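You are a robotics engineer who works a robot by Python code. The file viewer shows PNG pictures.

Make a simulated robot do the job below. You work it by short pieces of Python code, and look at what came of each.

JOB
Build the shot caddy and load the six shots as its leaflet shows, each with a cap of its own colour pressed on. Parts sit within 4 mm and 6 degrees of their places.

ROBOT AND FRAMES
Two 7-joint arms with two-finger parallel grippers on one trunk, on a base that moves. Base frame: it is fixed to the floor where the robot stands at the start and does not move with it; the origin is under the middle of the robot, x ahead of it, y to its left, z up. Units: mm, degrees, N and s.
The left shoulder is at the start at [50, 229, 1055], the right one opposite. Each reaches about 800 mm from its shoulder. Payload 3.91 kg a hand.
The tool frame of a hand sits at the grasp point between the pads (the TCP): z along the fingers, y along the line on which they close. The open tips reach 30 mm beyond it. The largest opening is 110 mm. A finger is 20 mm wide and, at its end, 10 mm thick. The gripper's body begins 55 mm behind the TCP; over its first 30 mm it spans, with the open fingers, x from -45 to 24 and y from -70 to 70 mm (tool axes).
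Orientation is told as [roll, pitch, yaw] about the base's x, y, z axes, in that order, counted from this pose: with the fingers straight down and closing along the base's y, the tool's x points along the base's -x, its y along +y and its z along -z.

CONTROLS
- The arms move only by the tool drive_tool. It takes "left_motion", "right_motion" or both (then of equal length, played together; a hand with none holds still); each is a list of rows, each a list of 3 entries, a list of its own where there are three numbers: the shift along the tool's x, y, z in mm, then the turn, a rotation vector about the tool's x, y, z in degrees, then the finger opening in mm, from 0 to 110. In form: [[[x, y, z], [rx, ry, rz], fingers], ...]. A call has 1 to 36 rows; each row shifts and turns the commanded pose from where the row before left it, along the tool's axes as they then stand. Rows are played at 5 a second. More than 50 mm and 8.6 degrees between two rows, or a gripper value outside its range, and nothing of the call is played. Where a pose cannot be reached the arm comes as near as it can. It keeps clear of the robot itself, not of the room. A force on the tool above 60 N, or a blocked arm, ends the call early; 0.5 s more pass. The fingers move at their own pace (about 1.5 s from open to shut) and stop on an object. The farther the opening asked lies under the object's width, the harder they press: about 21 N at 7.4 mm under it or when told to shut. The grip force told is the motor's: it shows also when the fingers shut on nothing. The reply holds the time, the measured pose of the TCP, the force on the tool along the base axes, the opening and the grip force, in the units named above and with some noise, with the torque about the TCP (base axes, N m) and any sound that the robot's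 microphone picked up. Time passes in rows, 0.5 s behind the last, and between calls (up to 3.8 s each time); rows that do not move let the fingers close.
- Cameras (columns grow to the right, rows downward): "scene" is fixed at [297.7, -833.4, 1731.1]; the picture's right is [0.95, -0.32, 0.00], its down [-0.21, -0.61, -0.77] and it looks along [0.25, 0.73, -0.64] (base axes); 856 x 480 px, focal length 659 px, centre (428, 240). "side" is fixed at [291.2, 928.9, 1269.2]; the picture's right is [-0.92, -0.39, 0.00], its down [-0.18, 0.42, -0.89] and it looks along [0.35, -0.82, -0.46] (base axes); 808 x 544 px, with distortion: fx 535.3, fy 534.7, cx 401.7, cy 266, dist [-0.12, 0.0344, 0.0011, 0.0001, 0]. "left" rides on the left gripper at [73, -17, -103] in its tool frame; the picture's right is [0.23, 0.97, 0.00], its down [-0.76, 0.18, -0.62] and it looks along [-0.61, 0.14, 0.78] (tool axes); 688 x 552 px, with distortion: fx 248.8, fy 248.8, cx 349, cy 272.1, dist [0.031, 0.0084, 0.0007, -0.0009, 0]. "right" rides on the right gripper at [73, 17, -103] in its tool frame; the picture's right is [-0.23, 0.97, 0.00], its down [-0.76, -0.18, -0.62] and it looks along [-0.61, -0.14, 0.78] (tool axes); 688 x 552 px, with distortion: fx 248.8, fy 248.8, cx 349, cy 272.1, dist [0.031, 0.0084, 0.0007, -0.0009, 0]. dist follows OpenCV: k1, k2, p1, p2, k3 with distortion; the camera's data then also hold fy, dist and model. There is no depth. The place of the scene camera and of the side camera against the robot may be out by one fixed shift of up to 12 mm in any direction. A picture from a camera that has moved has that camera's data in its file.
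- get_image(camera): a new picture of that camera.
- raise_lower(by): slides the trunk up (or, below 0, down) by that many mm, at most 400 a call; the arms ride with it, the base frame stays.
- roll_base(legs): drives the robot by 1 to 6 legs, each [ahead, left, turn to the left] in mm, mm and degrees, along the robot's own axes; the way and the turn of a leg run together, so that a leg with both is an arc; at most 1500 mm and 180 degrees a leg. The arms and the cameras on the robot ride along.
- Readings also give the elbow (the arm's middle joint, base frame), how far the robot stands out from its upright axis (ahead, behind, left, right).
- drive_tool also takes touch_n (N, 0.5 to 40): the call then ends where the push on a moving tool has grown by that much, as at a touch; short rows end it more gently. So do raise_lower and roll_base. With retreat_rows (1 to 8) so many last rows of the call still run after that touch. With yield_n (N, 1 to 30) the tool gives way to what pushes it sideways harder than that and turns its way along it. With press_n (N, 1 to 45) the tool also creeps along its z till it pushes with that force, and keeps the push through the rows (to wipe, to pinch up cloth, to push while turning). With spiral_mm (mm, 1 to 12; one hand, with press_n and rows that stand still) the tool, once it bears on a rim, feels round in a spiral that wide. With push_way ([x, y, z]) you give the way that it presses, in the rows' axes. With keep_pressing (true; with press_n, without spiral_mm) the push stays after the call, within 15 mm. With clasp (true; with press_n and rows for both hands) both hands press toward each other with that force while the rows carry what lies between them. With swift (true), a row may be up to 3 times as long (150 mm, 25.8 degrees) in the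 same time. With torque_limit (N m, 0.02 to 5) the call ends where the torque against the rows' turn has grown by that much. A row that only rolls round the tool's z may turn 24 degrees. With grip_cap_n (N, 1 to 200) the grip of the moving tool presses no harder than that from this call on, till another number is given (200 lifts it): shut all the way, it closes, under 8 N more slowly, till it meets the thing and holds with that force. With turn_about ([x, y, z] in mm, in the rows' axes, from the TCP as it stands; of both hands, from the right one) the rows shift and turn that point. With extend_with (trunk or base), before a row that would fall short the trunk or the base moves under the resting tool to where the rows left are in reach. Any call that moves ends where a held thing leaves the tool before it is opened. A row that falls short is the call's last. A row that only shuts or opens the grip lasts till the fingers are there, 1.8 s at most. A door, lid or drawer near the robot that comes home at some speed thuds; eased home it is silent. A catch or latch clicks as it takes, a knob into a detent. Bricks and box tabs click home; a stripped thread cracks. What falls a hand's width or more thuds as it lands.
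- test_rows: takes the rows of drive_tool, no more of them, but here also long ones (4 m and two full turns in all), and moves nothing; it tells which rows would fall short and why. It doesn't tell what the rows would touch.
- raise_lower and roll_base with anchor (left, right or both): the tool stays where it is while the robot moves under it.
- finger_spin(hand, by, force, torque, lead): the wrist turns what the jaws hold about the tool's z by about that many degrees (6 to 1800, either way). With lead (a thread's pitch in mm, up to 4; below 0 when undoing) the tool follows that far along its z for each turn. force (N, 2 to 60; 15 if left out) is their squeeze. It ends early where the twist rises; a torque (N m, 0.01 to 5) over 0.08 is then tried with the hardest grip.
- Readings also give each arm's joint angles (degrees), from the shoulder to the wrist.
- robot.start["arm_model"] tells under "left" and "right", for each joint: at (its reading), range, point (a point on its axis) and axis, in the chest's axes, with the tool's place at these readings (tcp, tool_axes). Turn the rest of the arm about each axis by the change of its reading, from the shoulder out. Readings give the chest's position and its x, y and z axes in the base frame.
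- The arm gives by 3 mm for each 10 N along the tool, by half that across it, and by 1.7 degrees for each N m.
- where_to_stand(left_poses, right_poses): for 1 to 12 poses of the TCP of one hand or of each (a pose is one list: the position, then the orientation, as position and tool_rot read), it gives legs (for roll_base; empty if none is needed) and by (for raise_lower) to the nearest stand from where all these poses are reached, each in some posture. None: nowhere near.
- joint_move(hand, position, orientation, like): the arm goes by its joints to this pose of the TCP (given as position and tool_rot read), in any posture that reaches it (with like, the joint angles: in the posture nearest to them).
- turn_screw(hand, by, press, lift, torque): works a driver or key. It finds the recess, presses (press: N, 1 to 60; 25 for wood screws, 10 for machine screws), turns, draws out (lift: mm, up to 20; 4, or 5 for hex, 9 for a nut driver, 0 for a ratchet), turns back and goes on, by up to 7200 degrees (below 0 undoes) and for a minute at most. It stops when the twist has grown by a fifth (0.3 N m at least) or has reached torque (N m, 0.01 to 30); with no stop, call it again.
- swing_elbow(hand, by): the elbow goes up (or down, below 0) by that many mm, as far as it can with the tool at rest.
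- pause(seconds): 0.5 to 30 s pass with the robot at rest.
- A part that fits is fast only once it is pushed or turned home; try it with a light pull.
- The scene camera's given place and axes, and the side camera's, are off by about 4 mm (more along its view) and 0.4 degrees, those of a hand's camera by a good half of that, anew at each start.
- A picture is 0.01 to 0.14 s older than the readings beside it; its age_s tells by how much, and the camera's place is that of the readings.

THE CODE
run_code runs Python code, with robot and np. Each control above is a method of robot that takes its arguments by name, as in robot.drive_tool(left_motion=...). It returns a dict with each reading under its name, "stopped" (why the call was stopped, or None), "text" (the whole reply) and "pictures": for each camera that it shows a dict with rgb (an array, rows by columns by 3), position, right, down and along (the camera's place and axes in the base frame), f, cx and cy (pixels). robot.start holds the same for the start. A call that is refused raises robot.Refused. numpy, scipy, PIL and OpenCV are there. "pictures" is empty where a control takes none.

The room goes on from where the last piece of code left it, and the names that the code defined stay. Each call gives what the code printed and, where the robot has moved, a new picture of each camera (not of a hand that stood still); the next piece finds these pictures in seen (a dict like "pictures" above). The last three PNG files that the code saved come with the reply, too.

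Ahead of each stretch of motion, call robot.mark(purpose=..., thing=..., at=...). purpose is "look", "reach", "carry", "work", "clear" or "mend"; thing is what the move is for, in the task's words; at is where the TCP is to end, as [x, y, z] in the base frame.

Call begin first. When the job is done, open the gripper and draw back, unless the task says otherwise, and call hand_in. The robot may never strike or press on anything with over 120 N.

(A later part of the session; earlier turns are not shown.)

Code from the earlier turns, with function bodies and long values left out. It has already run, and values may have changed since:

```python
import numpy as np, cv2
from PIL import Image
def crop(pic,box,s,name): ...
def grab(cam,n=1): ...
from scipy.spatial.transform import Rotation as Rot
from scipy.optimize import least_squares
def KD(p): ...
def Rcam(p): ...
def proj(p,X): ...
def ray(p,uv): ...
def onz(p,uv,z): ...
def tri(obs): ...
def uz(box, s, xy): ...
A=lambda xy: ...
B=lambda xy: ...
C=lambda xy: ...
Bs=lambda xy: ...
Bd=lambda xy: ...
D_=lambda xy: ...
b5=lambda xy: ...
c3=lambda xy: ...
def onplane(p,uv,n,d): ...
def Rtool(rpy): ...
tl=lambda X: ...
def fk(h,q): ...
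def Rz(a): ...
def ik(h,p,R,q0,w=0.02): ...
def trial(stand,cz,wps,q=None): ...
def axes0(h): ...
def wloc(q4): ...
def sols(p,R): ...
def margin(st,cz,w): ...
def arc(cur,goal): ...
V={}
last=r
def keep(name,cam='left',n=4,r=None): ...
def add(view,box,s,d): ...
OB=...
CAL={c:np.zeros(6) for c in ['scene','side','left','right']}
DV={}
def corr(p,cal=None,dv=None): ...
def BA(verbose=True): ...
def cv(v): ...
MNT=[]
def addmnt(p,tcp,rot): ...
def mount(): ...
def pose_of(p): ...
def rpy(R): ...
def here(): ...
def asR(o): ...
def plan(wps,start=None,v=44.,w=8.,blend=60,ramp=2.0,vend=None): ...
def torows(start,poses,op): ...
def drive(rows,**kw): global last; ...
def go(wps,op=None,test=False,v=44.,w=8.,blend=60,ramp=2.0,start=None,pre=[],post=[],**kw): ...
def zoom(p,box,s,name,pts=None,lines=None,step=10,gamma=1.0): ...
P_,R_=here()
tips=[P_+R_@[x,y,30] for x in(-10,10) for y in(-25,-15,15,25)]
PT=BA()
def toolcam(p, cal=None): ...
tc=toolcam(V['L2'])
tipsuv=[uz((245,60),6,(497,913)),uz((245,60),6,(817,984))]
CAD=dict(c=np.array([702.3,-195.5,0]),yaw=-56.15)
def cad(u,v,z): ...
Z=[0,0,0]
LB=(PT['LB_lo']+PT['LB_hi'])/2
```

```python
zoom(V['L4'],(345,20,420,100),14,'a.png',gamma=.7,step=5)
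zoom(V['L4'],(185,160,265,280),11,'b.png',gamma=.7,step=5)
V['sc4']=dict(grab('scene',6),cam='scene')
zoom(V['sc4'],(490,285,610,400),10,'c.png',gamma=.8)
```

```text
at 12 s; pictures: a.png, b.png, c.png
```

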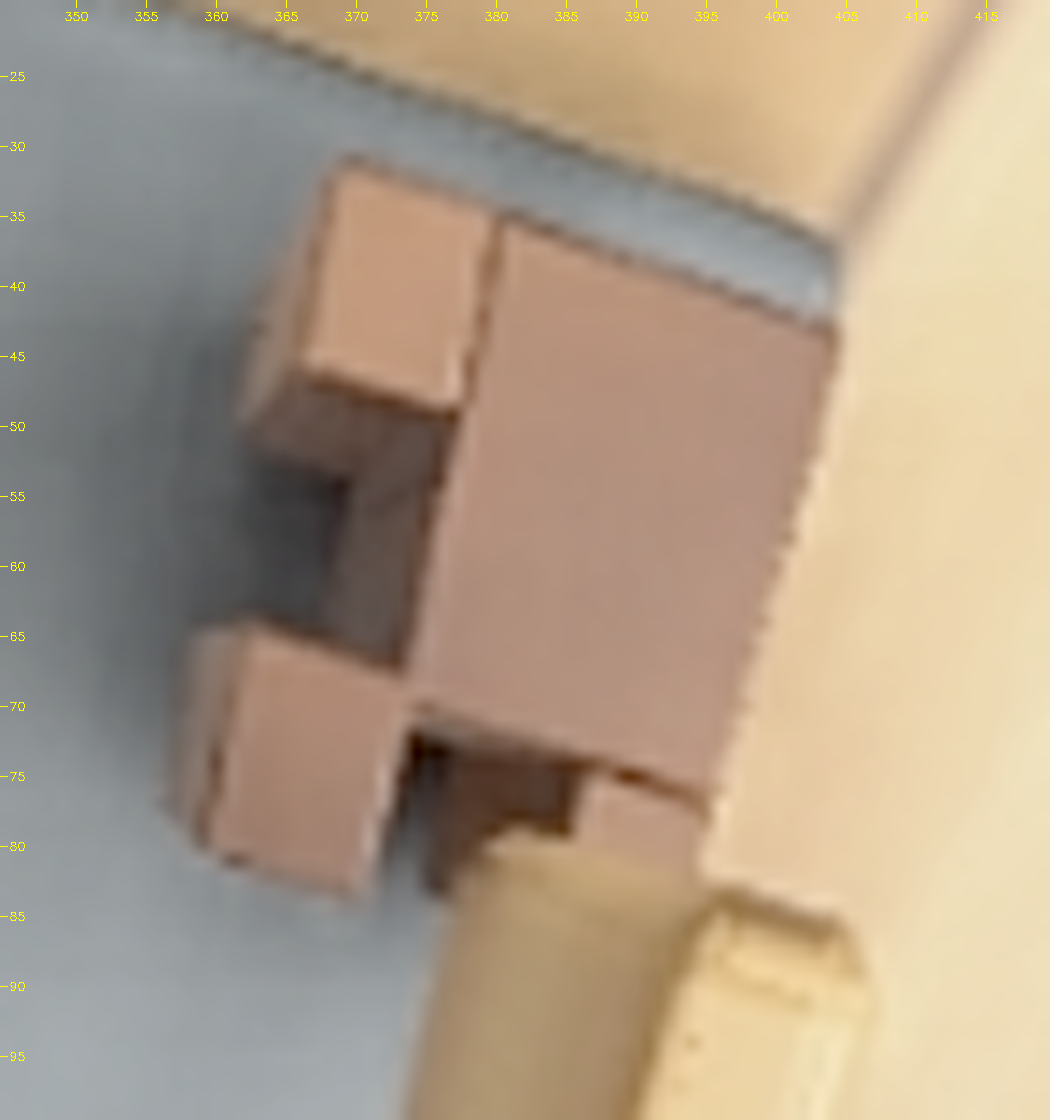

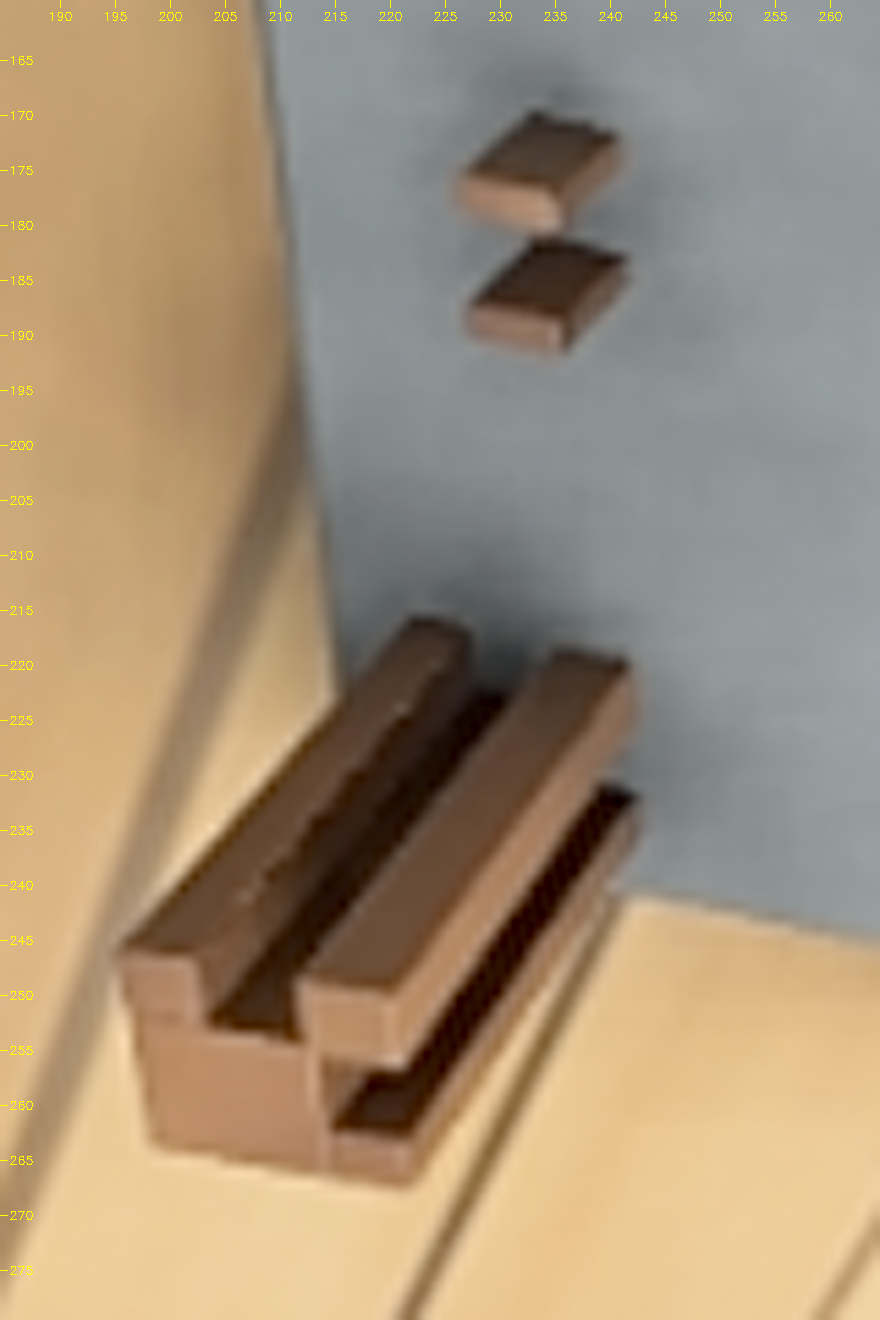

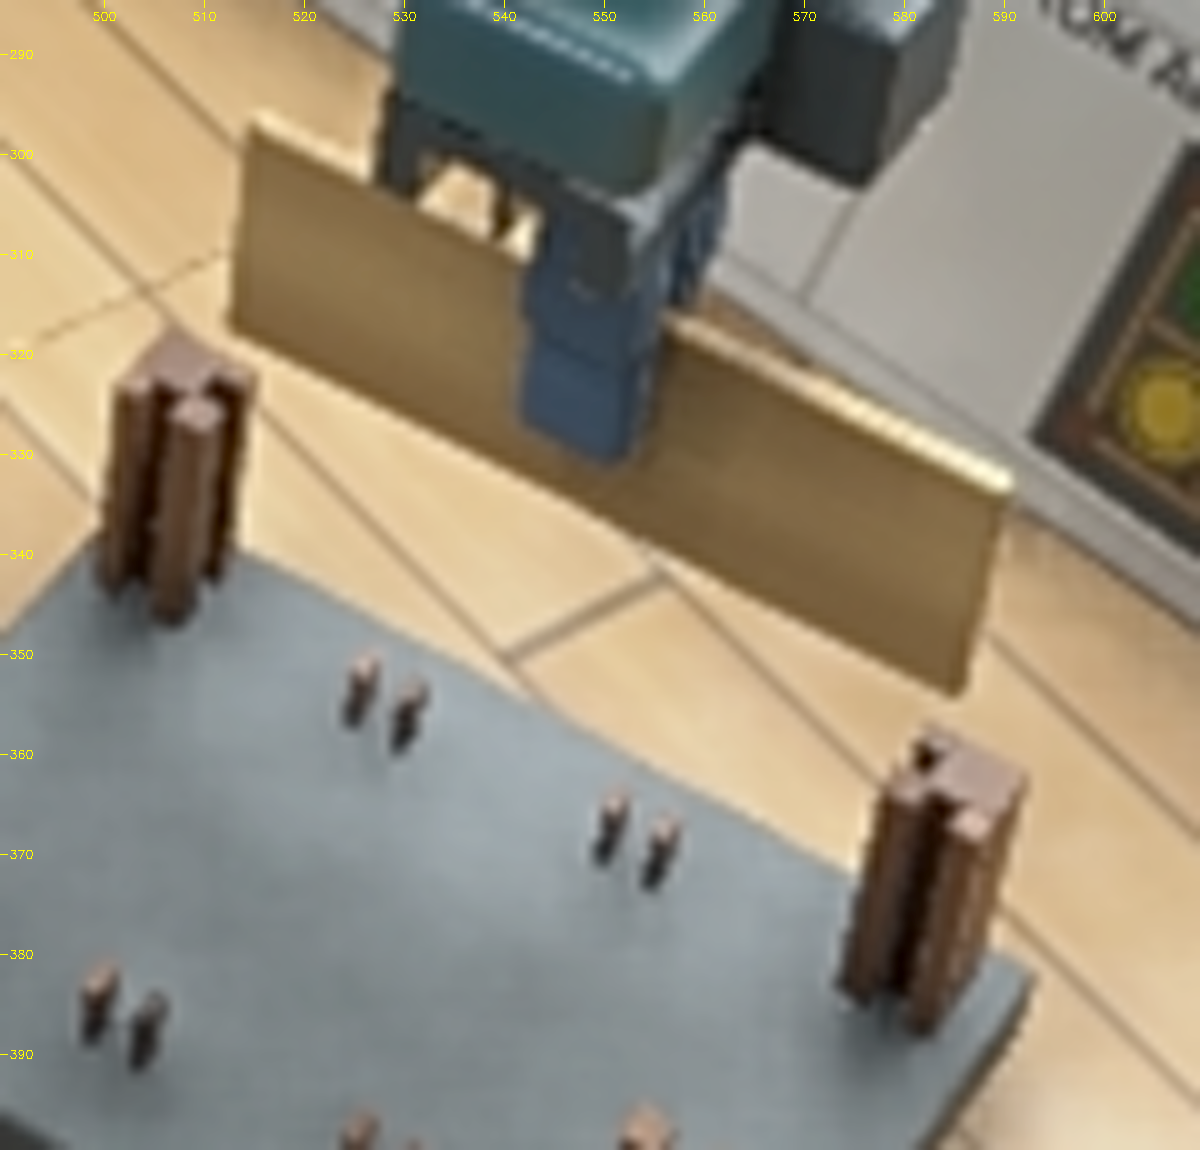

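```python
CP=dict(cx=702.3,cy=-195.5,yaw=-56.15,z0=778,hb=15.5,a=94,b=68,H=57,U0=73.5,U1=86.5,V0=48,V1=60,dU=5,dV=6,Us0=74.3,Us1=82,Vs1=55.5,pu=26,pd=5,pv=41,ph=13)
def cpt(P,e):
    u,v,z=e(type('o',(),P)); return np.array([P['cx'],P['cy'],P['z0']])+Rz(P['yaw'])@[u,v,0]+[0,0,z]
SG=dict(FL=(-1,-1),BL=(-1,1),FR=(1,-1),BR=(1,1)); MP={}
for n,(su,sv) in SG.items():
    def mk(f,su=su,sv=sv): return lambda o:(lambda t:(su*t[0],sv*t[1],t[2]))(f(o))
    MP['c'+n]=mk(lambda o:(o.a,o.b,0)); MP['c'+n+'b']=mk(lambda o:(o.a,o.b,-o.hb))
    for suf,f in {'':lambda o:(o.U1,o.V1),'_l':lambda o:(o.U1,o.V0-o.dV),'_f':lambda o:(o.U0-o.dU,o.V1),'_c1':lambda o:(o.U1,o.V0),'_c2':lambda o:(o.U0,o.V1),'_c0':lambda o:(o.U0,o.V0),
        '_l1':lambda o:(o.Us1,o.V0-o.dV),'_l2':lambda o:(o.Us1,o.V0),'_f1':lambda o:(o.U0-o.dU,o.Vs1),'_f2':lambda o:(o.U0,o.Vs1),
        '_i0':lambda o:(o.U0-o.dU,o.V0-o.dV),'_i1':lambda o:(o.Us0,o.V0-o.dV),'_i2':lambda o:(o.U0-o.dU,o.V0),'_i3':lambda o:(o.Us0,o.V0)}.items():
        MP['p'+n+suf]=mk(lambda o,f=f:f(o)+(o.H,)); MP['p'+n+suf+'b']=mk(lambda o,f=f:f(o)+(0,))
    MP['n'+n+'o']=mk(lambda o:(o.pu+o.pd,o.pv,o.ph)); MP['n'+n+'i']=mk(lambda o:(o.pu-o.pd,o.pv,o.ph))
add('L4',(345,20),14,dict(cBL=(843,245),pBL=(839,323),pBL_c1=(500,218),pBL_c0=(408,707),pBL_c2=(713,800),pBL_l=(340,155),pBL_l1=(300,370),pBL_l2=(462,416),pBL_i1=(245,622),pBL_i3=(412,668),pBL_i2=(362,900),pBL_i0=(205,852),pBL_f2=(590,768),pBL_l1b=(240,440),pBL_l2b=(350,478)))
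add('L4',(185,160),11,dict(pFR_f=(115,955),pFR_f1=(195,960),pFR_f2=(208,1028),pFR=(152,1146),pFR_l=(415,1190),pFR_l1=(413,1135),pFR_l2=(328,1128),pFR_i2=(297,980),pFR_i0=(398,992),pFR_i1=(402,1068),pFR_fb=(415,615),pFR_f1b=(470,627),pFR_i2b=(555,647),pFR_i0b=(632,660),pFR_l1b=(638,795),nFRi=(508,198),nFRo=(515,328)))
add('L4',(200,20),4,dict(nFLo=(111,342),nFLi=(116,405),nBLo=(596,480),nBLi=(583,534),nBRi=(543,731),nBRo=(534,768)))
add('sc',(490,285),10,dict(nBLo=(367,658),nBLi=(414,686),nBRi=(617,798),nBRo=(666,826),nFLo=(102,972),nFLi=(153,1000),nFRi=(360,1120),pBR=(1028,772),pBR_l=(982,838),pBR_f=(932,724),pBL_f=(260,375)))
add('sc',(450,305),7,dict(pFR=(757,735),pFRb=(733,866),pFR_f=(690,692),pFR_fb=(667,828),pFR_l=(802,678)))
add('R1',(430,110),8,dict(nFLo=(452,491),nFLi=(425,543),nBLo=(850,568),nBLi=(818,618),nBRi=(697,795),nBRo=(670,834)))
add('L3',(200,20),4,dict(LD_lo=(166,737),S2_hi=(1119,840)))
def BA(sig=(.5,.04)):
    names=sorted({k for v,k,u in OB if k not in MP and sum(1 for o in OB if o[1]==k)>1}); mn=sorted({k for v,k,u in OB if k in MP})
    ob=[o for o in OB if o[1] in names or o[1] in mn]; allN=names+mn; keys=list(CP)
    X0=np.array([tri([(V[v],u) for v,k,u in ob if k==n])[0] for n in names]); c0=np.array([CP[k] for k in keys])
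    cams=['scene','side','left','right']; views=sorted({v for v,k,u in ob}); hv=[v for v in views if V[v]['cam'] in('left','right')]
    idx={v:[allN.index(k) for vv,k,u in ob if vv==v] for v in views}; uv={v:np.array([u for vv,k,u in ob if vv==v]) for v in views}
    n1=24+6*len(hv);n2=n1+len(keys)
    def un(x):
        P=dict(zip(keys,x[n1:n2])); o=type('o',(),P); L=np.array([MP[k](o) for k in mn])@Rz(P['yaw']).T+[P['cx'],P['cy'],P['z0']]
        return x[:24].reshape(4,6),x[24:n1].reshape(-1,6),P,np.r_[x[n2:].reshape(-1,3),L]
    def f(x):
        c,d,P,X=un(x); r=[]
        for v in views:
            r.append(((proj(corr(V[v],c[cams.index(V[v]['cam'])],d[hv.index(v)] if v in hv else None),X[idx[v]])-uv[v])/0.4).ravel())
        r.append((c/np.array([[8,8,9,.4,.4,.4]]*2+[[2,2,2.5,.25,.25,.25]]*2)).ravel()); r.append((d/np.repeat(sig,3)).ravel()); r.append((x[n1:n2]-c0)/10)
        return np.concatenate(r)
    s=least_squares(f,np.r_[np.concatenate([CAL[k] for k in cams]),np.zeros(6*len(hv)),c0,X0.ravel()],loss='soft_l1',f_scale=2,max_nfev=30)
    c,d,P,X=un(s.x); cov=np.sqrt(np.diag(np.linalg.inv(s.jac.T@s.jac))); CP.update(P); print('cost',s.cost)
    for i,k in enumerate(cams): CAL[k]=c[i]; print(k,c[i],'sd',cov[6*i:6*i+6])
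    for i,k in enumerate(hv): DV[k]=d[i]
    for v in views:
        e=proj(cv(v),X[idx[v]])-uv[v]; print(v,'rms',np.sqrt((e**2).mean()).round(2),DV.get(v),[(allN[i],a) for i,a in zip(idx[v],e) if abs(a).max()>1])
    print({k:(round(float(P[k]),2),round(float(cov[n1+i]),2)) for i,k in enumerate(keys)})
    return dict(zip(allN,X))
PT=BA()
print(np.array(MNT)[:,:3])
```

```text
cost 119.68768656164143
scene [ 1.26  7.93  3.71  0.11 -0.01 -0.  ] sd [2.76 2.75 2.58 0.1  0.12 0.09]
side [ 8.24  2.51  6.37  0.09  0.04 -0.02] sd [1.94 2.51 2.05 0.12 0.11 0.13]
left [-0.92  0.22  1.62  0.04 -0.15 -0.09] sd [0.84 1.25 1.55 0.09 0.08 0.09]
right [ 2.64  2.73  0.14  0.1  -0.17  0.19] sd [1.19 1.53 1.61 0.13 0.13 0.12]
L0 rms 0.2 [ 0.14  0.12 -0.1   0.01 -0.01  0.  ] []
L1 rms 0.29 [ 0.08 -0.21 -0.05 -0.01 -0.01  0.01] []
L2 rms 0.16 [-0.    0.05  0.32  0.    0.01 -0.02] []
L3 rms 0.08 [ 0.02  0.02 -0.4  -0.   -0.    0.  ] []
L4 rms 0.42 [-0.3   0.03  0.28 -0.   -0.    0.  ] [('nFLo', array([-1.57, -0.2 ])), ('nFLi', array([-1.6,  0.2]))]
R0 rms 0.32 [0.   0.02 0.17 0.   0.01 0.01] []
R1 rms 0.4 [ 0.14  0.13 -0.17  0.   -0.01 -0.01] [('cFL', array([1.19, 0.47]))]
sc rms 0.35 None [('cFL', array([ 0.17, -1.27])), ('pFL_f', array([1.03, 0.6 ]))]
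sd rms 0.21 None []
{'cx': (704.34, 0.89), 'cy': (-193.89, 0.85), 'yaw': (-56.16, 0.1), 'z0': (778.36, 2.03), 'hb': (16.9, 0.57), 'a': (94.28, 0.29), 'b': (68.0, 0.23), 'H': (55.37, 0.33), 'U0': (73.44, 0.23), 'U1': (86.71, 0.25), 'V0': (48.01, 0.18), 'V1': (60.59, 0.19), 'dU': (5.84, 0.15), 'dV': (6.33, 0.13), 'Us0': (74.39, 0.24), 'Us1': (81.46, 0.25), 'Vs1': (55.66, 0.22), 'pu': (25.78, 0.12), 'pd': (4.95, 0.1), 'pv': (44.49, 0.17), 'ph': (15.53, 0.38)}
[[  72.4   -16.5  -105.  ]
 [  73.1   -15.83 -105.5 ]
 [  71.67  -16.99 -103.6 ]
 [  70.11  -16.88 -104.43]
 [  72.2   -12.85 -103.34]]
at 12 s; pictures: none, as the robot has not moved
```

```python
for k in ['L1','L2','L3','L4']:
    p=V[k]; a,R,_=fk('left',p['q']); ca=p['cax'].T; a=ca@a+p['chest']; R=ca@R; Pc,Rc=pose_of(p)
    print(k,'read',p['tcp'],p['rot'],'cam',Pc,rpy(Rc),'fk',a,rpy(R))
tc=toolcam(V['L4'])
print('tips',onplane(tc,tipsuv,[1,0,0],10),onplane(tc,[uz((215,215),6,(1380,135)),uz((215,175),9,(356,200))],[1,0,0],10))
# rectified view of the hand camera on a plane of the tool frame
def ortho(p,O,ex,ey,xr,yr,s=10):
    xs=np.arange(xr[0],xr[1],1/s);ys=np.arange(yr[0],yr[1],1/s);X,Y=np.meshgrid(xs,ys)
    uv=proj(p,np.array(O)+X.reshape(-1,1)*np.array(ex)+Y.reshape(-1,1)*np.array(ey)).astype(np.float32)
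    return cv2.remap(p.get('f32',p['rgb']).astype(np.float32),uv[:,0].reshape(X.shape),uv[:,1].reshape(X.shape),cv2.INTER_CUBIC),xs,ys
def showo(im,xs,ys,name=None,step=5,gamma=.8,lines=[]):
    c=(255*(np.clip(im,0,255)/255)**gamma).astype(np.uint8).copy(); s=1/(xs[1]-xs[0])
    for x in range(int(np.ceil(xs[0]/step))*step,int(xs[-1])+1,step):
        a=int(round((x-xs[0])*s)); cv2.line(c,(a,0),(a,8),(255,0,0),1); cv2.putText(c,str(x),(a-10,22),0,.4,(255,0,0),1)
    for y in range(int(np.ceil(ys[0]/step))*step,int(ys[-1])+1,step):
        a=int(round((y-ys[0])*s)); cv2.line(c,(0,a),(8,a),(255,0,0),1); cv2.putText(c,str(y),(10,a+4),0,.4,(255,0,0),1)
    for L in lines:
        cv2.polylines(c,[np.round((np.array(L)-[xs[0],ys[0]])*s*16).astype(np.int32)],False,(0,255,255),1,cv2.LINE_AA,4)
    if name: Image.fromarray(c).save(name)
    return c
print(V['L3']['position'],pose_of(V['L3']),PT['LB_lo'],PT['LB_hi'],PT['LA_lob'],PT['S1_lob'],PT['S1_lo'])
a=showo(*ortho(toolcam(V['L3']),[0,0,-.5],[1,0,0],[0,1,0],(-20,85),(-15,15),14))
b=showo(*ortho(toolcam(V['L4']),[0,0,-.5],[1,0,0],[0,1,0],(-20,85),(-15,15),14))
c=showo(*ortho(toolcam(V['L4']),[0,0,52],[1,0,0],[0,1,0],(-20,85),(-15,15),14))
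Image.fromarray(np.vstack([a,b,c])).save('a.png')
```

```text
L1 read [ 569.7    6.  1083.4] [  0.    0.  -32.4] cam [ 568.87    6.72 1084.63] [  0.06  -0.07 -32.34] fk [ 568.96    6.04 1084.78] [ -0.03  -0.06 -32.29]
L2 read [748.3 278.2 872.8] [ 0.1  0.1 11. ] cam [748.84 277.12 872.1 ] [ 0.09  0.04 11.02] fk [748.05 277.28 872.44] [-0.05  0.03 11.02]
L3 read [747.4 275.9 820.2] [ 0.1  0.  11.5] cam [749.12 275.08 820.06] [ 0.1   0.16 11.44] fk [747.75 275.21 820.51] [ 0.04  0.06 11.51]
L4 read [ 745.1 -166.3  907.2] [  0.4  -0.2 -55.7] cam [ 747.04 -164.67  906.16] [  0.21  -0.22 -55.79] fk [ 745.82 -167.63  906.29] [  0.18  -0.25 -55.83]
tips [[ 10.   -14.18  24.64]
 [ 10.    16.47  24.18]] [[ 10.    55.65  24.2 ]
 [ 10.   -52.72  23.43]]
[682.1 245.2 924.6] (array([749.12, 275.08, 820.06]), array([[-0.98, -0.2 , -0.  ],
       [-0.2 ,  0.98,  0.  ],
       [ 0.  ,  0.  , -1.  ]])) [678.65 263.71 820.16] [820.97 292.88 819.29] [618.73 456.9  767.78] [609.84 371.86 766.76] [609.41 370.98 819.9 ]
at 12 s; pictures: a.png
```

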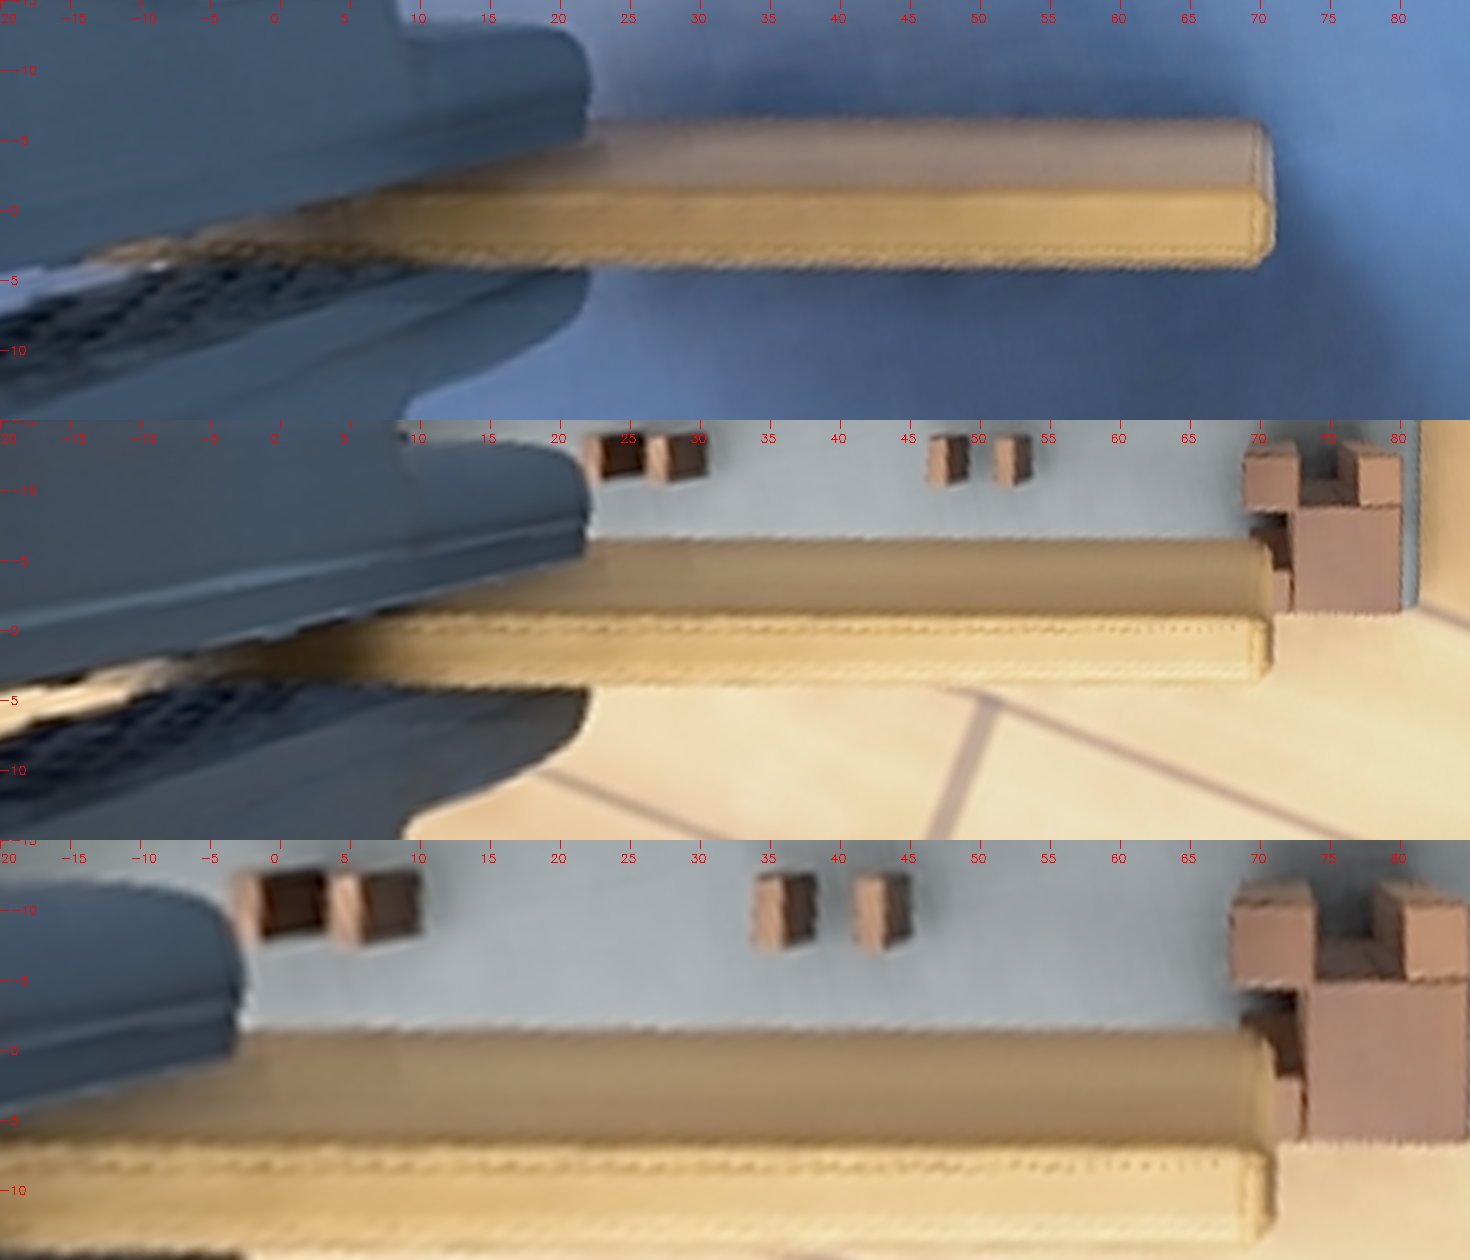

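```python
from scipy.ndimage import map_coordinates, gaussian_filter1d
def box(lo,hi,R=np.eye(3),t=np.zeros(3),fit=True):
    lo=np.array(lo,float);hi=np.array(hi,float); return dict(c=R@((lo+hi)/2)+t,h=abs(hi-lo)/2,R=R,fit=fit)
def caddy_boxes(P=None):
    o=type('o',(),P or CP); R=Rz(o.yaw);t=np.array([o.cx,o.cy,o.z0]); Bx=[box([-o.a,-o.b,-o.hb],[o.a,o.b,0],R,t)]
    for su in(-1,1):
        for sv in(-1,1):
            for u0,u1,v0,v1,h in [(o.U0,o.U1,o.V0,o.V1,o.H),(o.Us1,o.U1,o.V0-o.dV,o.V0,o.H),(o.U0-o.dU,o.U0,o.Vs1,o.V1,o.H),(o.U0-o.dU,o.Us0,o.V0-o.dV,o.V0,o.H),
                (o.pu+o.pd-o.pw,o.pu+o.pd+o.pw,o.pv-o.pl,o.pv+o.pl,o.ph),(o.pu-o.pd-o.pw,o.pu-o.pd+o.pw,o.pv-o.pl,o.pv+o.pl,o.ph)]:
                Bx.append(box([su*u0,sv*v0,0],[su*u1,sv*v1,h],R,t))
    return Bx
CP.setdefault('pw',1.5);CP.setdefault('pl',3.2)
def grip_boxes(P,R,w):
    Bx=[box([-45,-75,-130],[26,75,-58],R,P,False)]
    for s in(-1,1): Bx+=[box([-12,s*(w/2-1),-60],[12,s*(w/2+18),12],R,P,False),box([-12,s*(w/2-1),0],[12,s*(w/2+13),32],R,P,False)]
    return Bx
EDG=[(ax,s1,s2) for ax in range(3) for s1 in(-1,1) for s2 in(-1,1)]
def hidden(o,X,Bx):
    hid=np.zeros(len(X),bool)
    for b in Bx:
        ol=(o-b['c'])@b['R']; d=(X-o)@b['R']; h=b['h']-.15
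        with np.errstate(divide='ignore',invalid='ignore'):
            t1=(-h-ol)/d;t2=(h-ol)/d
        tn=np.minimum(t1,t2).max(1);tf=np.maximum(t1,t2).min(1); hid|=(tn<tf)&(tn<1)&(tf>0)
    return hid
def samples(p,Bx,ds=1.5):
    o=np.array(p['position']); S=[]
    for bi,b in enumerate(Bx):
        if not b['fit']: continue
        ol=(o-b['c'])@b['R']
        for ax,s1,s2 in EDG:
            a1,a2=(ax+1)%3,(ax+2)%3
            if not(s1*ol[a1]>b['h'][a1] or s2*ol[a2]>b['h'][a2]): continue
            L=b['h'][ax]; n=int(np.clip(2*(L-1)/ds,1,30))
            for t in (np.linspace(-1,1,n+2)[1:-1]*(L-.7)/L):
                e=np.zeros(3);e[ax]=t;e[a1]=s1;e[a2]=s2;S.append((bi,ax,*e))
    S=np.array(S); X,T=spts(S,Bx); d=X-o
    ok=~hidden(o,X,Bx)&(d@p['along']/np.linalg.norm(d,axis=1)>.45); uv=proj(p,X); Hh,Ww=p['rgb'].shape[:2]
    ok&=(uv[:,0]>5)&(uv[:,1]>5)&(uv[:,0]<Ww-6)&(uv[:,1]<Hh-6)
    return S[ok]
def spts(S,Bx):
    bi=S[:,0].astype(int);c=np.array([b['c'] for b in Bx])[bi];h=np.array([b['h'] for b in Bx])[bi];R=np.array([b['R'] for b in Bx])[bi]
    return c+np.einsum('nij,nj->ni',R,S[:,2:]*h),R[np.arange(len(S)),:,S[:,1].astype(int)]
def search(p,X,T,rng,thr=7):
    im=p.get('f32',p['rgb']).astype(np.float32); uv=proj(p,X); t=proj(p,X+T*.3)-uv; ln=np.linalg.norm(t,axis=1); t/=ln[:,None]+1e-9; n=np.c_[-t[:,1],t[:,0]]
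    ss=np.arange(-rng-1.5,rng+1.51,.25); pr=0
    for a in(-.7,0,.7):
        q=uv[:,None]+n[:,None]*ss[None,:,None]+a*t[:,None]
        pr=pr+np.stack([map_coordinates(im[...,c],[q[...,1],q[...,0]],order=1) for c in range(3)],-1)/3
    g=np.linalg.norm(gaussian_filter1d(pr,2.2,axis=1,order=1,mode='nearest'),axis=2)*4
    pk=(g[:,1:-1]>g[:,:-2])&(g[:,1:-1]>=g[:,2:])&(abs(ss[1:-1])<=rng)
    sc_=np.where(pk,g[:,1:-1]*np.exp(-.5*(ss[1:-1]/rng)**2),0); i=sc_.argmax(1)+1; r=np.arange(len(X))
    den=g[r,i-1]-2*g[r,i]+g[r,i+1]; off=ss[i]+.25*.5*(g[r,i-1]-g[r,i+1])/np.where(abs(den)<1e-6,-1,den)
    ok=(sc_.max(1)>thr)
    return uv+n*off[:,None],n,ok,np.minimum(g[r,i]/40,1)
def edgefit(build,x0,prior,rngs=(4,3,2,1.5,1.2),ds=1.5,quiet=False):
    # build(x) -> list of (camera, boxes)
    x=np.array(x0,float);x0=x.copy()
    for rng in rngs:
        M=[]
        for p,Bx in build(x):
            S=samples(p,Bx,ds); X,T=spts(S,Bx); m,n,ok,w=search(p,X,T,rng); M.append((S[ok],m[ok],n[ok],w[ok]))
        def f(x):
            return np.concatenate([((proj(p,spts(S,Bx)[0])-m)*n).sum(1)*np.sqrt(w)/.4 for (p,Bx),(S,m,n,w) in zip(build(x),M)]+[(x-x0)/prior*2])
        s=least_squares(f,x,loss='cauchy',f_scale=max(1,rng/1.5),max_nfev=12,x_scale=prior); x=s.x
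    if not quiet: print('edges',[len(m[0]) for m in M],'med px',np.median(abs(s.fun[:-len(x)])).round(2)*.4,'x',x)
    return x
def wire(p,Bx):
    S=samples(p,Bx,.8); return spts(S,Bx)[0]
def dots(p,Bx,box_,s,name,**k):
    c=zoom(p,box_,s,None,**k); x0,y0=max(box_[0],0),max(box_[1],0)
    for uv in proj(p,wire(p,Bx)): cv2.circle(c,(int(((uv[0]-x0+.5)*s-.5)*16),int(((uv[1]-y0+.5)*s-.5)*16)),14,(0,255,255),-1,cv2.LINE_AA,4)
    if name: Image.fromarray(c).save(name)
    return c
P4,R4=pose_of(V['L4']); occ=grip_boxes(P4,R4,6)+[box([-75,-3,-2],[73,5.5,54],R4,P4,False)]
keys=['cx','cy','yaw','z0','hb','a','b','H','U0','U1','V0','V1','dU','dV','Us0','Us1','Vs1','pu','pd','pv','ph','pw','pl']
P1,R1=pose_of(V['L1']); R1t=Rtool(V['R1']['rot'])
vs=[('L4',occ),('L1',grip_boxes(P1,R1,110)),('R1',grip_boxes(V['R1']['tcp'],R1t,110)),('sc',[]),('sd',[])]
base_={v:cv(v) for v,_ in vs}
def build(x):
    Bx=caddy_boxes(dict(zip(keys,x))); return [(corr(base_[v],x[len(keys)+6*i:len(keys)+6*i+6]),Bx+o) for i,(v,o) in enumerate(vs)]
x=edgefit(build,np.r_[[CP[k] for k in keys],np.zeros(30)],np.r_[np.ones(len(keys)),np.tile([1,1,1,.1,.1,.1],5)],rngs=(2,1.5,1.2,1.2))
print({k:round(float(v),2) for k,v in zip(keys,x)})
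bl=build(x); dots(*bl[0],(180,0,420,275),5,'a.png',gamma=.8); dots(*bl[3],(455,310,600,445),8,'b.png')
```

```text
edges [885, 942, 852, 1483, 1406] med px 0.192 x [ 704.5  -194.39  -56.12  778.02   16.96   94.91   68.53   55.97   73.46   86.84   48.27   60.88    5.79    6.51   74.45   81.58   55.5    26.05
    5.01   44.68   16.03    1.31    3.57   -0.11   -0.01   -0.31    0.12   -0.05    0.06   -0.09    0.16   -0.27    0.03   -0.02    0.02   -0.02
   -0.09    4.03   -0.01   -0.28    0.15   -2.92   -0.03    0.42    0.02   -0.18   -0.02   -0.15   -0.03   -0.03    0.     -0.03    0.01]
{'cx': 704.5, 'cy': -194.39, 'yaw': -56.12, 'z0': 778.02, 'hb': 16.96, 'a': 94.91, 'b': 68.53, 'H': 55.97, 'U0': 73.46, 'U1': 86.84, 'V0': 48.27, 'V1': 60.88, 'dU': 5.79, 'dV': 6.51, 'Us0': 74.45, 'Us1': 81.58, 'Vs1': 55.5, 'pu': 26.05, 'pd': 5.01, 'pv': 44.68, 'ph': 16.03, 'pw': 1.31, 'pl': 3.57}
at 12 s; pictures: a.png, b.png
```

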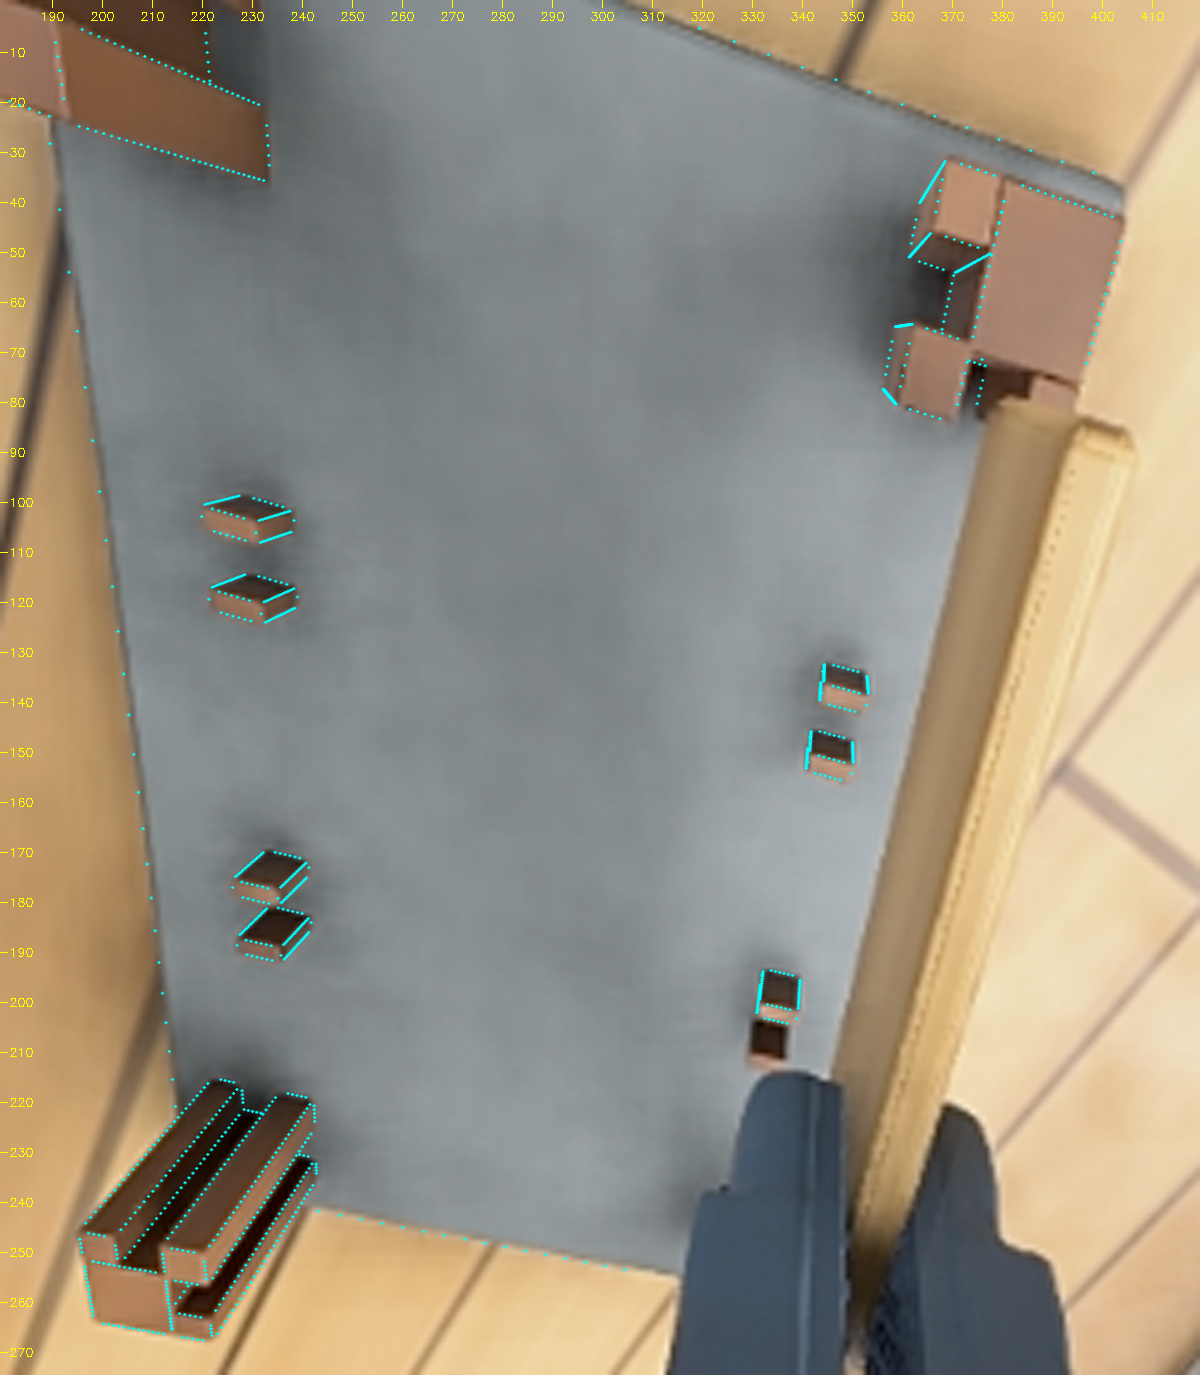

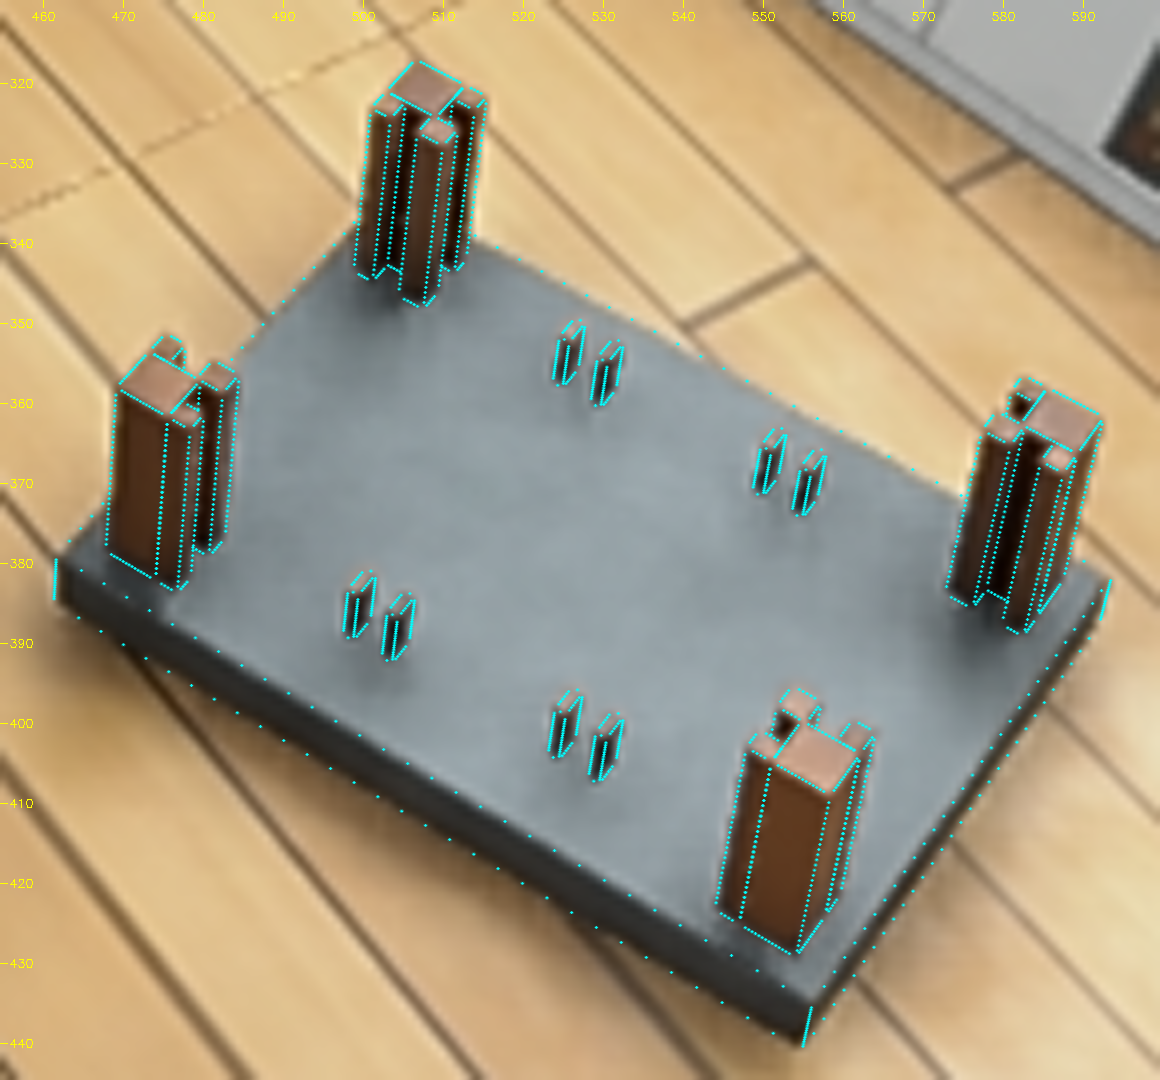

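```python
CP.update(dict(zip(keys,x[:len(keys)]))); CAD=dict(c=np.array([CP['cx'],CP['cy'],0]),yaw=CP['yaw'])
camL4=bl[0][0]; SCfix=bl[3][0]; SDfix=bl[4][0]
def withimg(p,q): return dict(p,rgb=q['rgb'],f32=q.get('f32',q['rgb']))
def panel(x,L,T=5.7,Hh=52.5,yaw0=0,fit=True):
    # x: u,v,zbottom (caddy frame), rx,ry,rz about panel centre
    R=Rz(CAD['yaw']+yaw0)@Rot.from_euler('xyz',x[3:6],degrees=True).as_matrix()
    return box([-L/2,-T/2,-Hh/2],[L/2,T/2,Hh/2],R,cad(x[0],x[1],x[2]+Hh/2),fit)
nofit=lambda Bx:[dict(b,fit=False) for b in Bx]
def incad(X): return (np.atleast_2d(X)-CAD['c'])@Rz(CAD['yaw'])
def toolpose(camfit,p):
    # pose of the tool that goes with a fitted camera
    t=toolcam(p); R=Rcam(camfit).T@Rcam(t); return camfit['position']-R@t['position'],R
Pt,Rt=toolpose(camL4,V['L4']); print(incad(Pt),rpy(Rz(-CAD['yaw'])@Rt))
g=grip_boxes(Pt,Rt,6); sc4=withimg(SCfix,V['sc4'])
def build(x): 
    b=[panel(x,x[6],x[7],x[8])]; return [(camL4,b+g),(sc4,b+grip_boxes(Pt,Rt,6)[1:]+[box([-45,-56,-130],[26,56,-58],Rt,Pt,False)])]
c0=incad(Pt+Rt@[-1.3,1.25,52])[0]
xp=edgefit(build,np.r_[c0,0,0,.3,145,5.7,52.5],np.array([1,1,1,.3,.5,.5,1,.2,1]),rngs=(2,1.5,1.2,1.2))
bl2=build(xp); a=dots(*bl2[0],(330,60,420,260),6,None); b=dots(*bl2[1],(500,285,600,365),10,None)
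Image.fromarray(a).save('a.png');Image.fromarray(b).save('b.png')
```

```text
[[ -0.67  51.63 906.35]] [ 0.24 -0.34  0.41]
edges [65, 151] med px 0.18000000000000002 x [  1.53  53.21 852.91  -0.78  -0.52   0.21 145.87   5.06  51.23]
at 12 s; pictures: a.png, b.png
```

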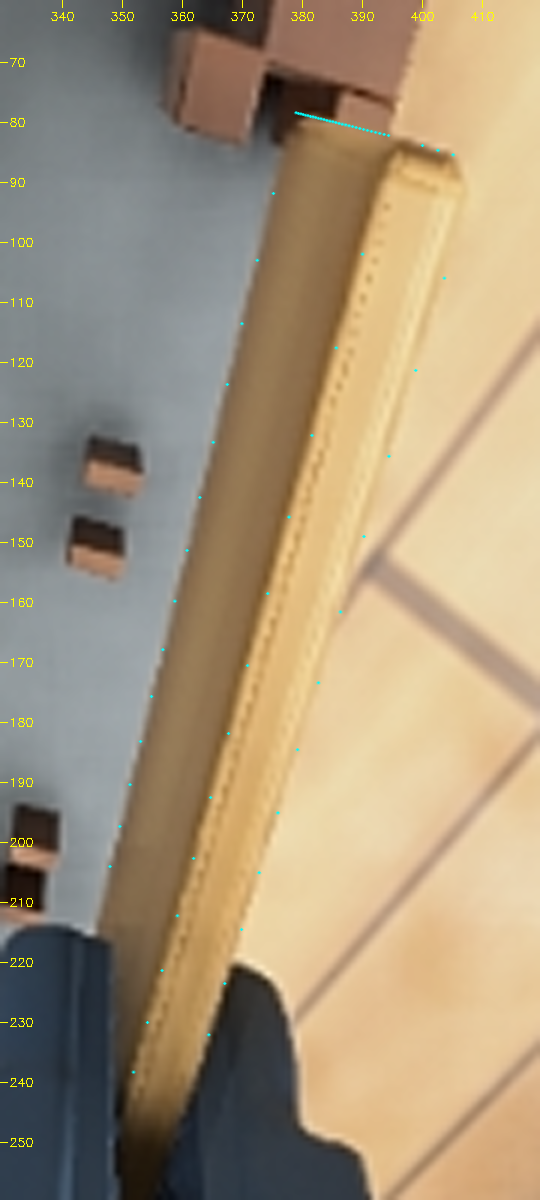

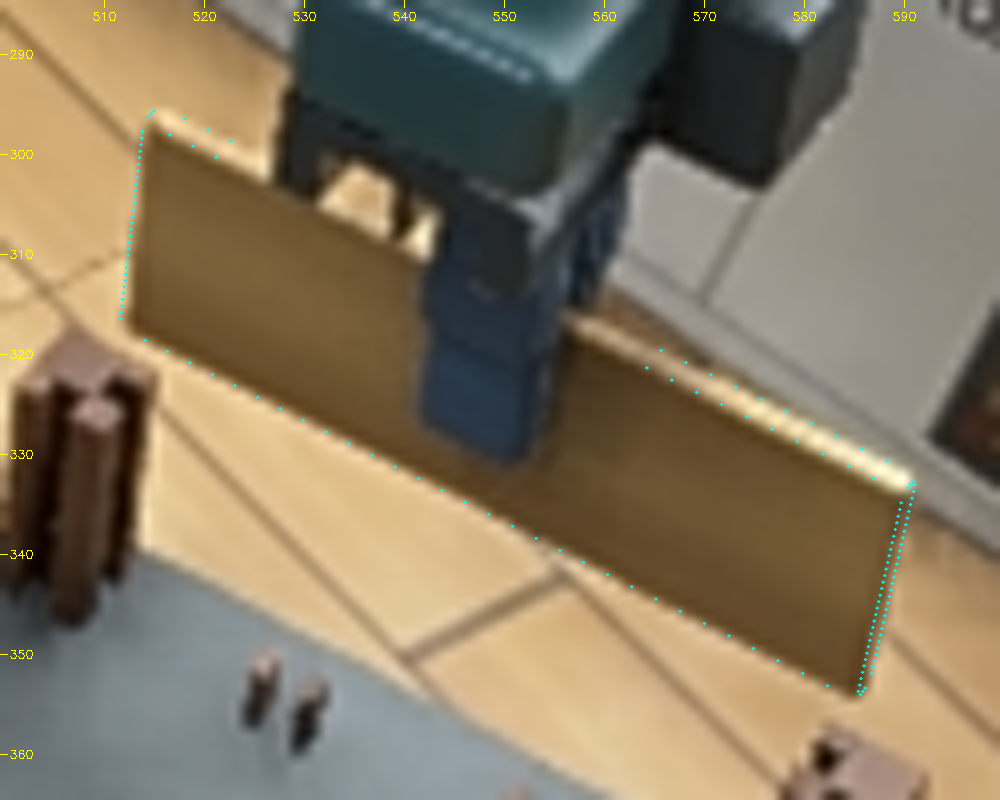

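```python
ZP=CP['z0']+CP['H']; Z0=CP['z0']
def tool_for(hb,u,v,zb,yaw0=0,dyaw=0):
    R=Rtool([0,0,CAD['yaw']+yaw0+dyaw]); return cad(u,v,zb)-R@np.array(hb),R
PLACED=[]
def locate(name,held=None,w=6,show=True,extra=[],rngs=(5,3,2,1.5,1.2),box_=(150,0,480,320),s=4):
    p=keep(name); c0=corr(p); P_,R_=pose_of(p)
    def build(x):
        c=corr(c0,x); Pt,Rt=toolpose(c,p)
        occ=grip_boxes(Pt,Rt,w)+([box(held[0],held[1],Rt,Pt,False)] if held else [])
        return [(c,caddy_boxes()+PLACED+extra+occ)]
    x=edgefit(build,np.zeros(6),np.array([1.5,1.5,1.5,.08,.08,.08]),rngs=rngs)
    c,Bx=build(x)[0]; Pt,Rt=toolpose(c,p)
    print('tool in caddy',incad(Pt)[0],rpy(Rz(-CAD['yaw'])@Rt))
    if show: dots(c,Bx,box_,s,'a.png',gamma=.8)
    return c,Pt,Rt
hb=[-1.4,1.4,52]; heldL=([-75,-3,-2],[72.5,5.5,54])
p,R=tool_for(hb,0,51.9,ZP+3,0,0.1)
go([(p,R)],start=(Pt,Rt),v=12,ramp=1)
c,Pt,Rt=locate('L5',heldL)
print('panel bottom',incad([Pt+Rt@(np.array(hb)+[d,0,0]) for d in(72.6,0,-72.6)]))
showo(*ortho(c,cad(0,0,ZP),Rz(CAD['yaw'])[:,1],Rz(CAD['yaw'])[:,0],(35,70),(-92,-50),22),'b.png',step=2)
```

```text
t 12.6 pos [ 743.69 -165.91  889.27] rpy [  0.02   0.19 -56.21] F [-0.1, -0.5, -0.6] T [0.02, 0.01, 0.01] w 5.6 20.8 q [  63.   43.  -56.   84.   68. -102.    9.] cz 1124.2   ["left joints allow a turn about the tool's z of: [180.0, -170.0]"]
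edges [828] med px 0.128 x [ 0.76 -0.15  0.6   0.06  0.05  0.  ]
tool in caddy [ -1.59  49.14 888.79] [-0.    0.12 -0.12]
panel bottom [[-72.9   50.68 836.94]
 [ -0.3   50.53 836.78]
 [ 72.3   50.39 836.63]]
at 13 s; pictures: scene, left, side, a.png, b.png
```

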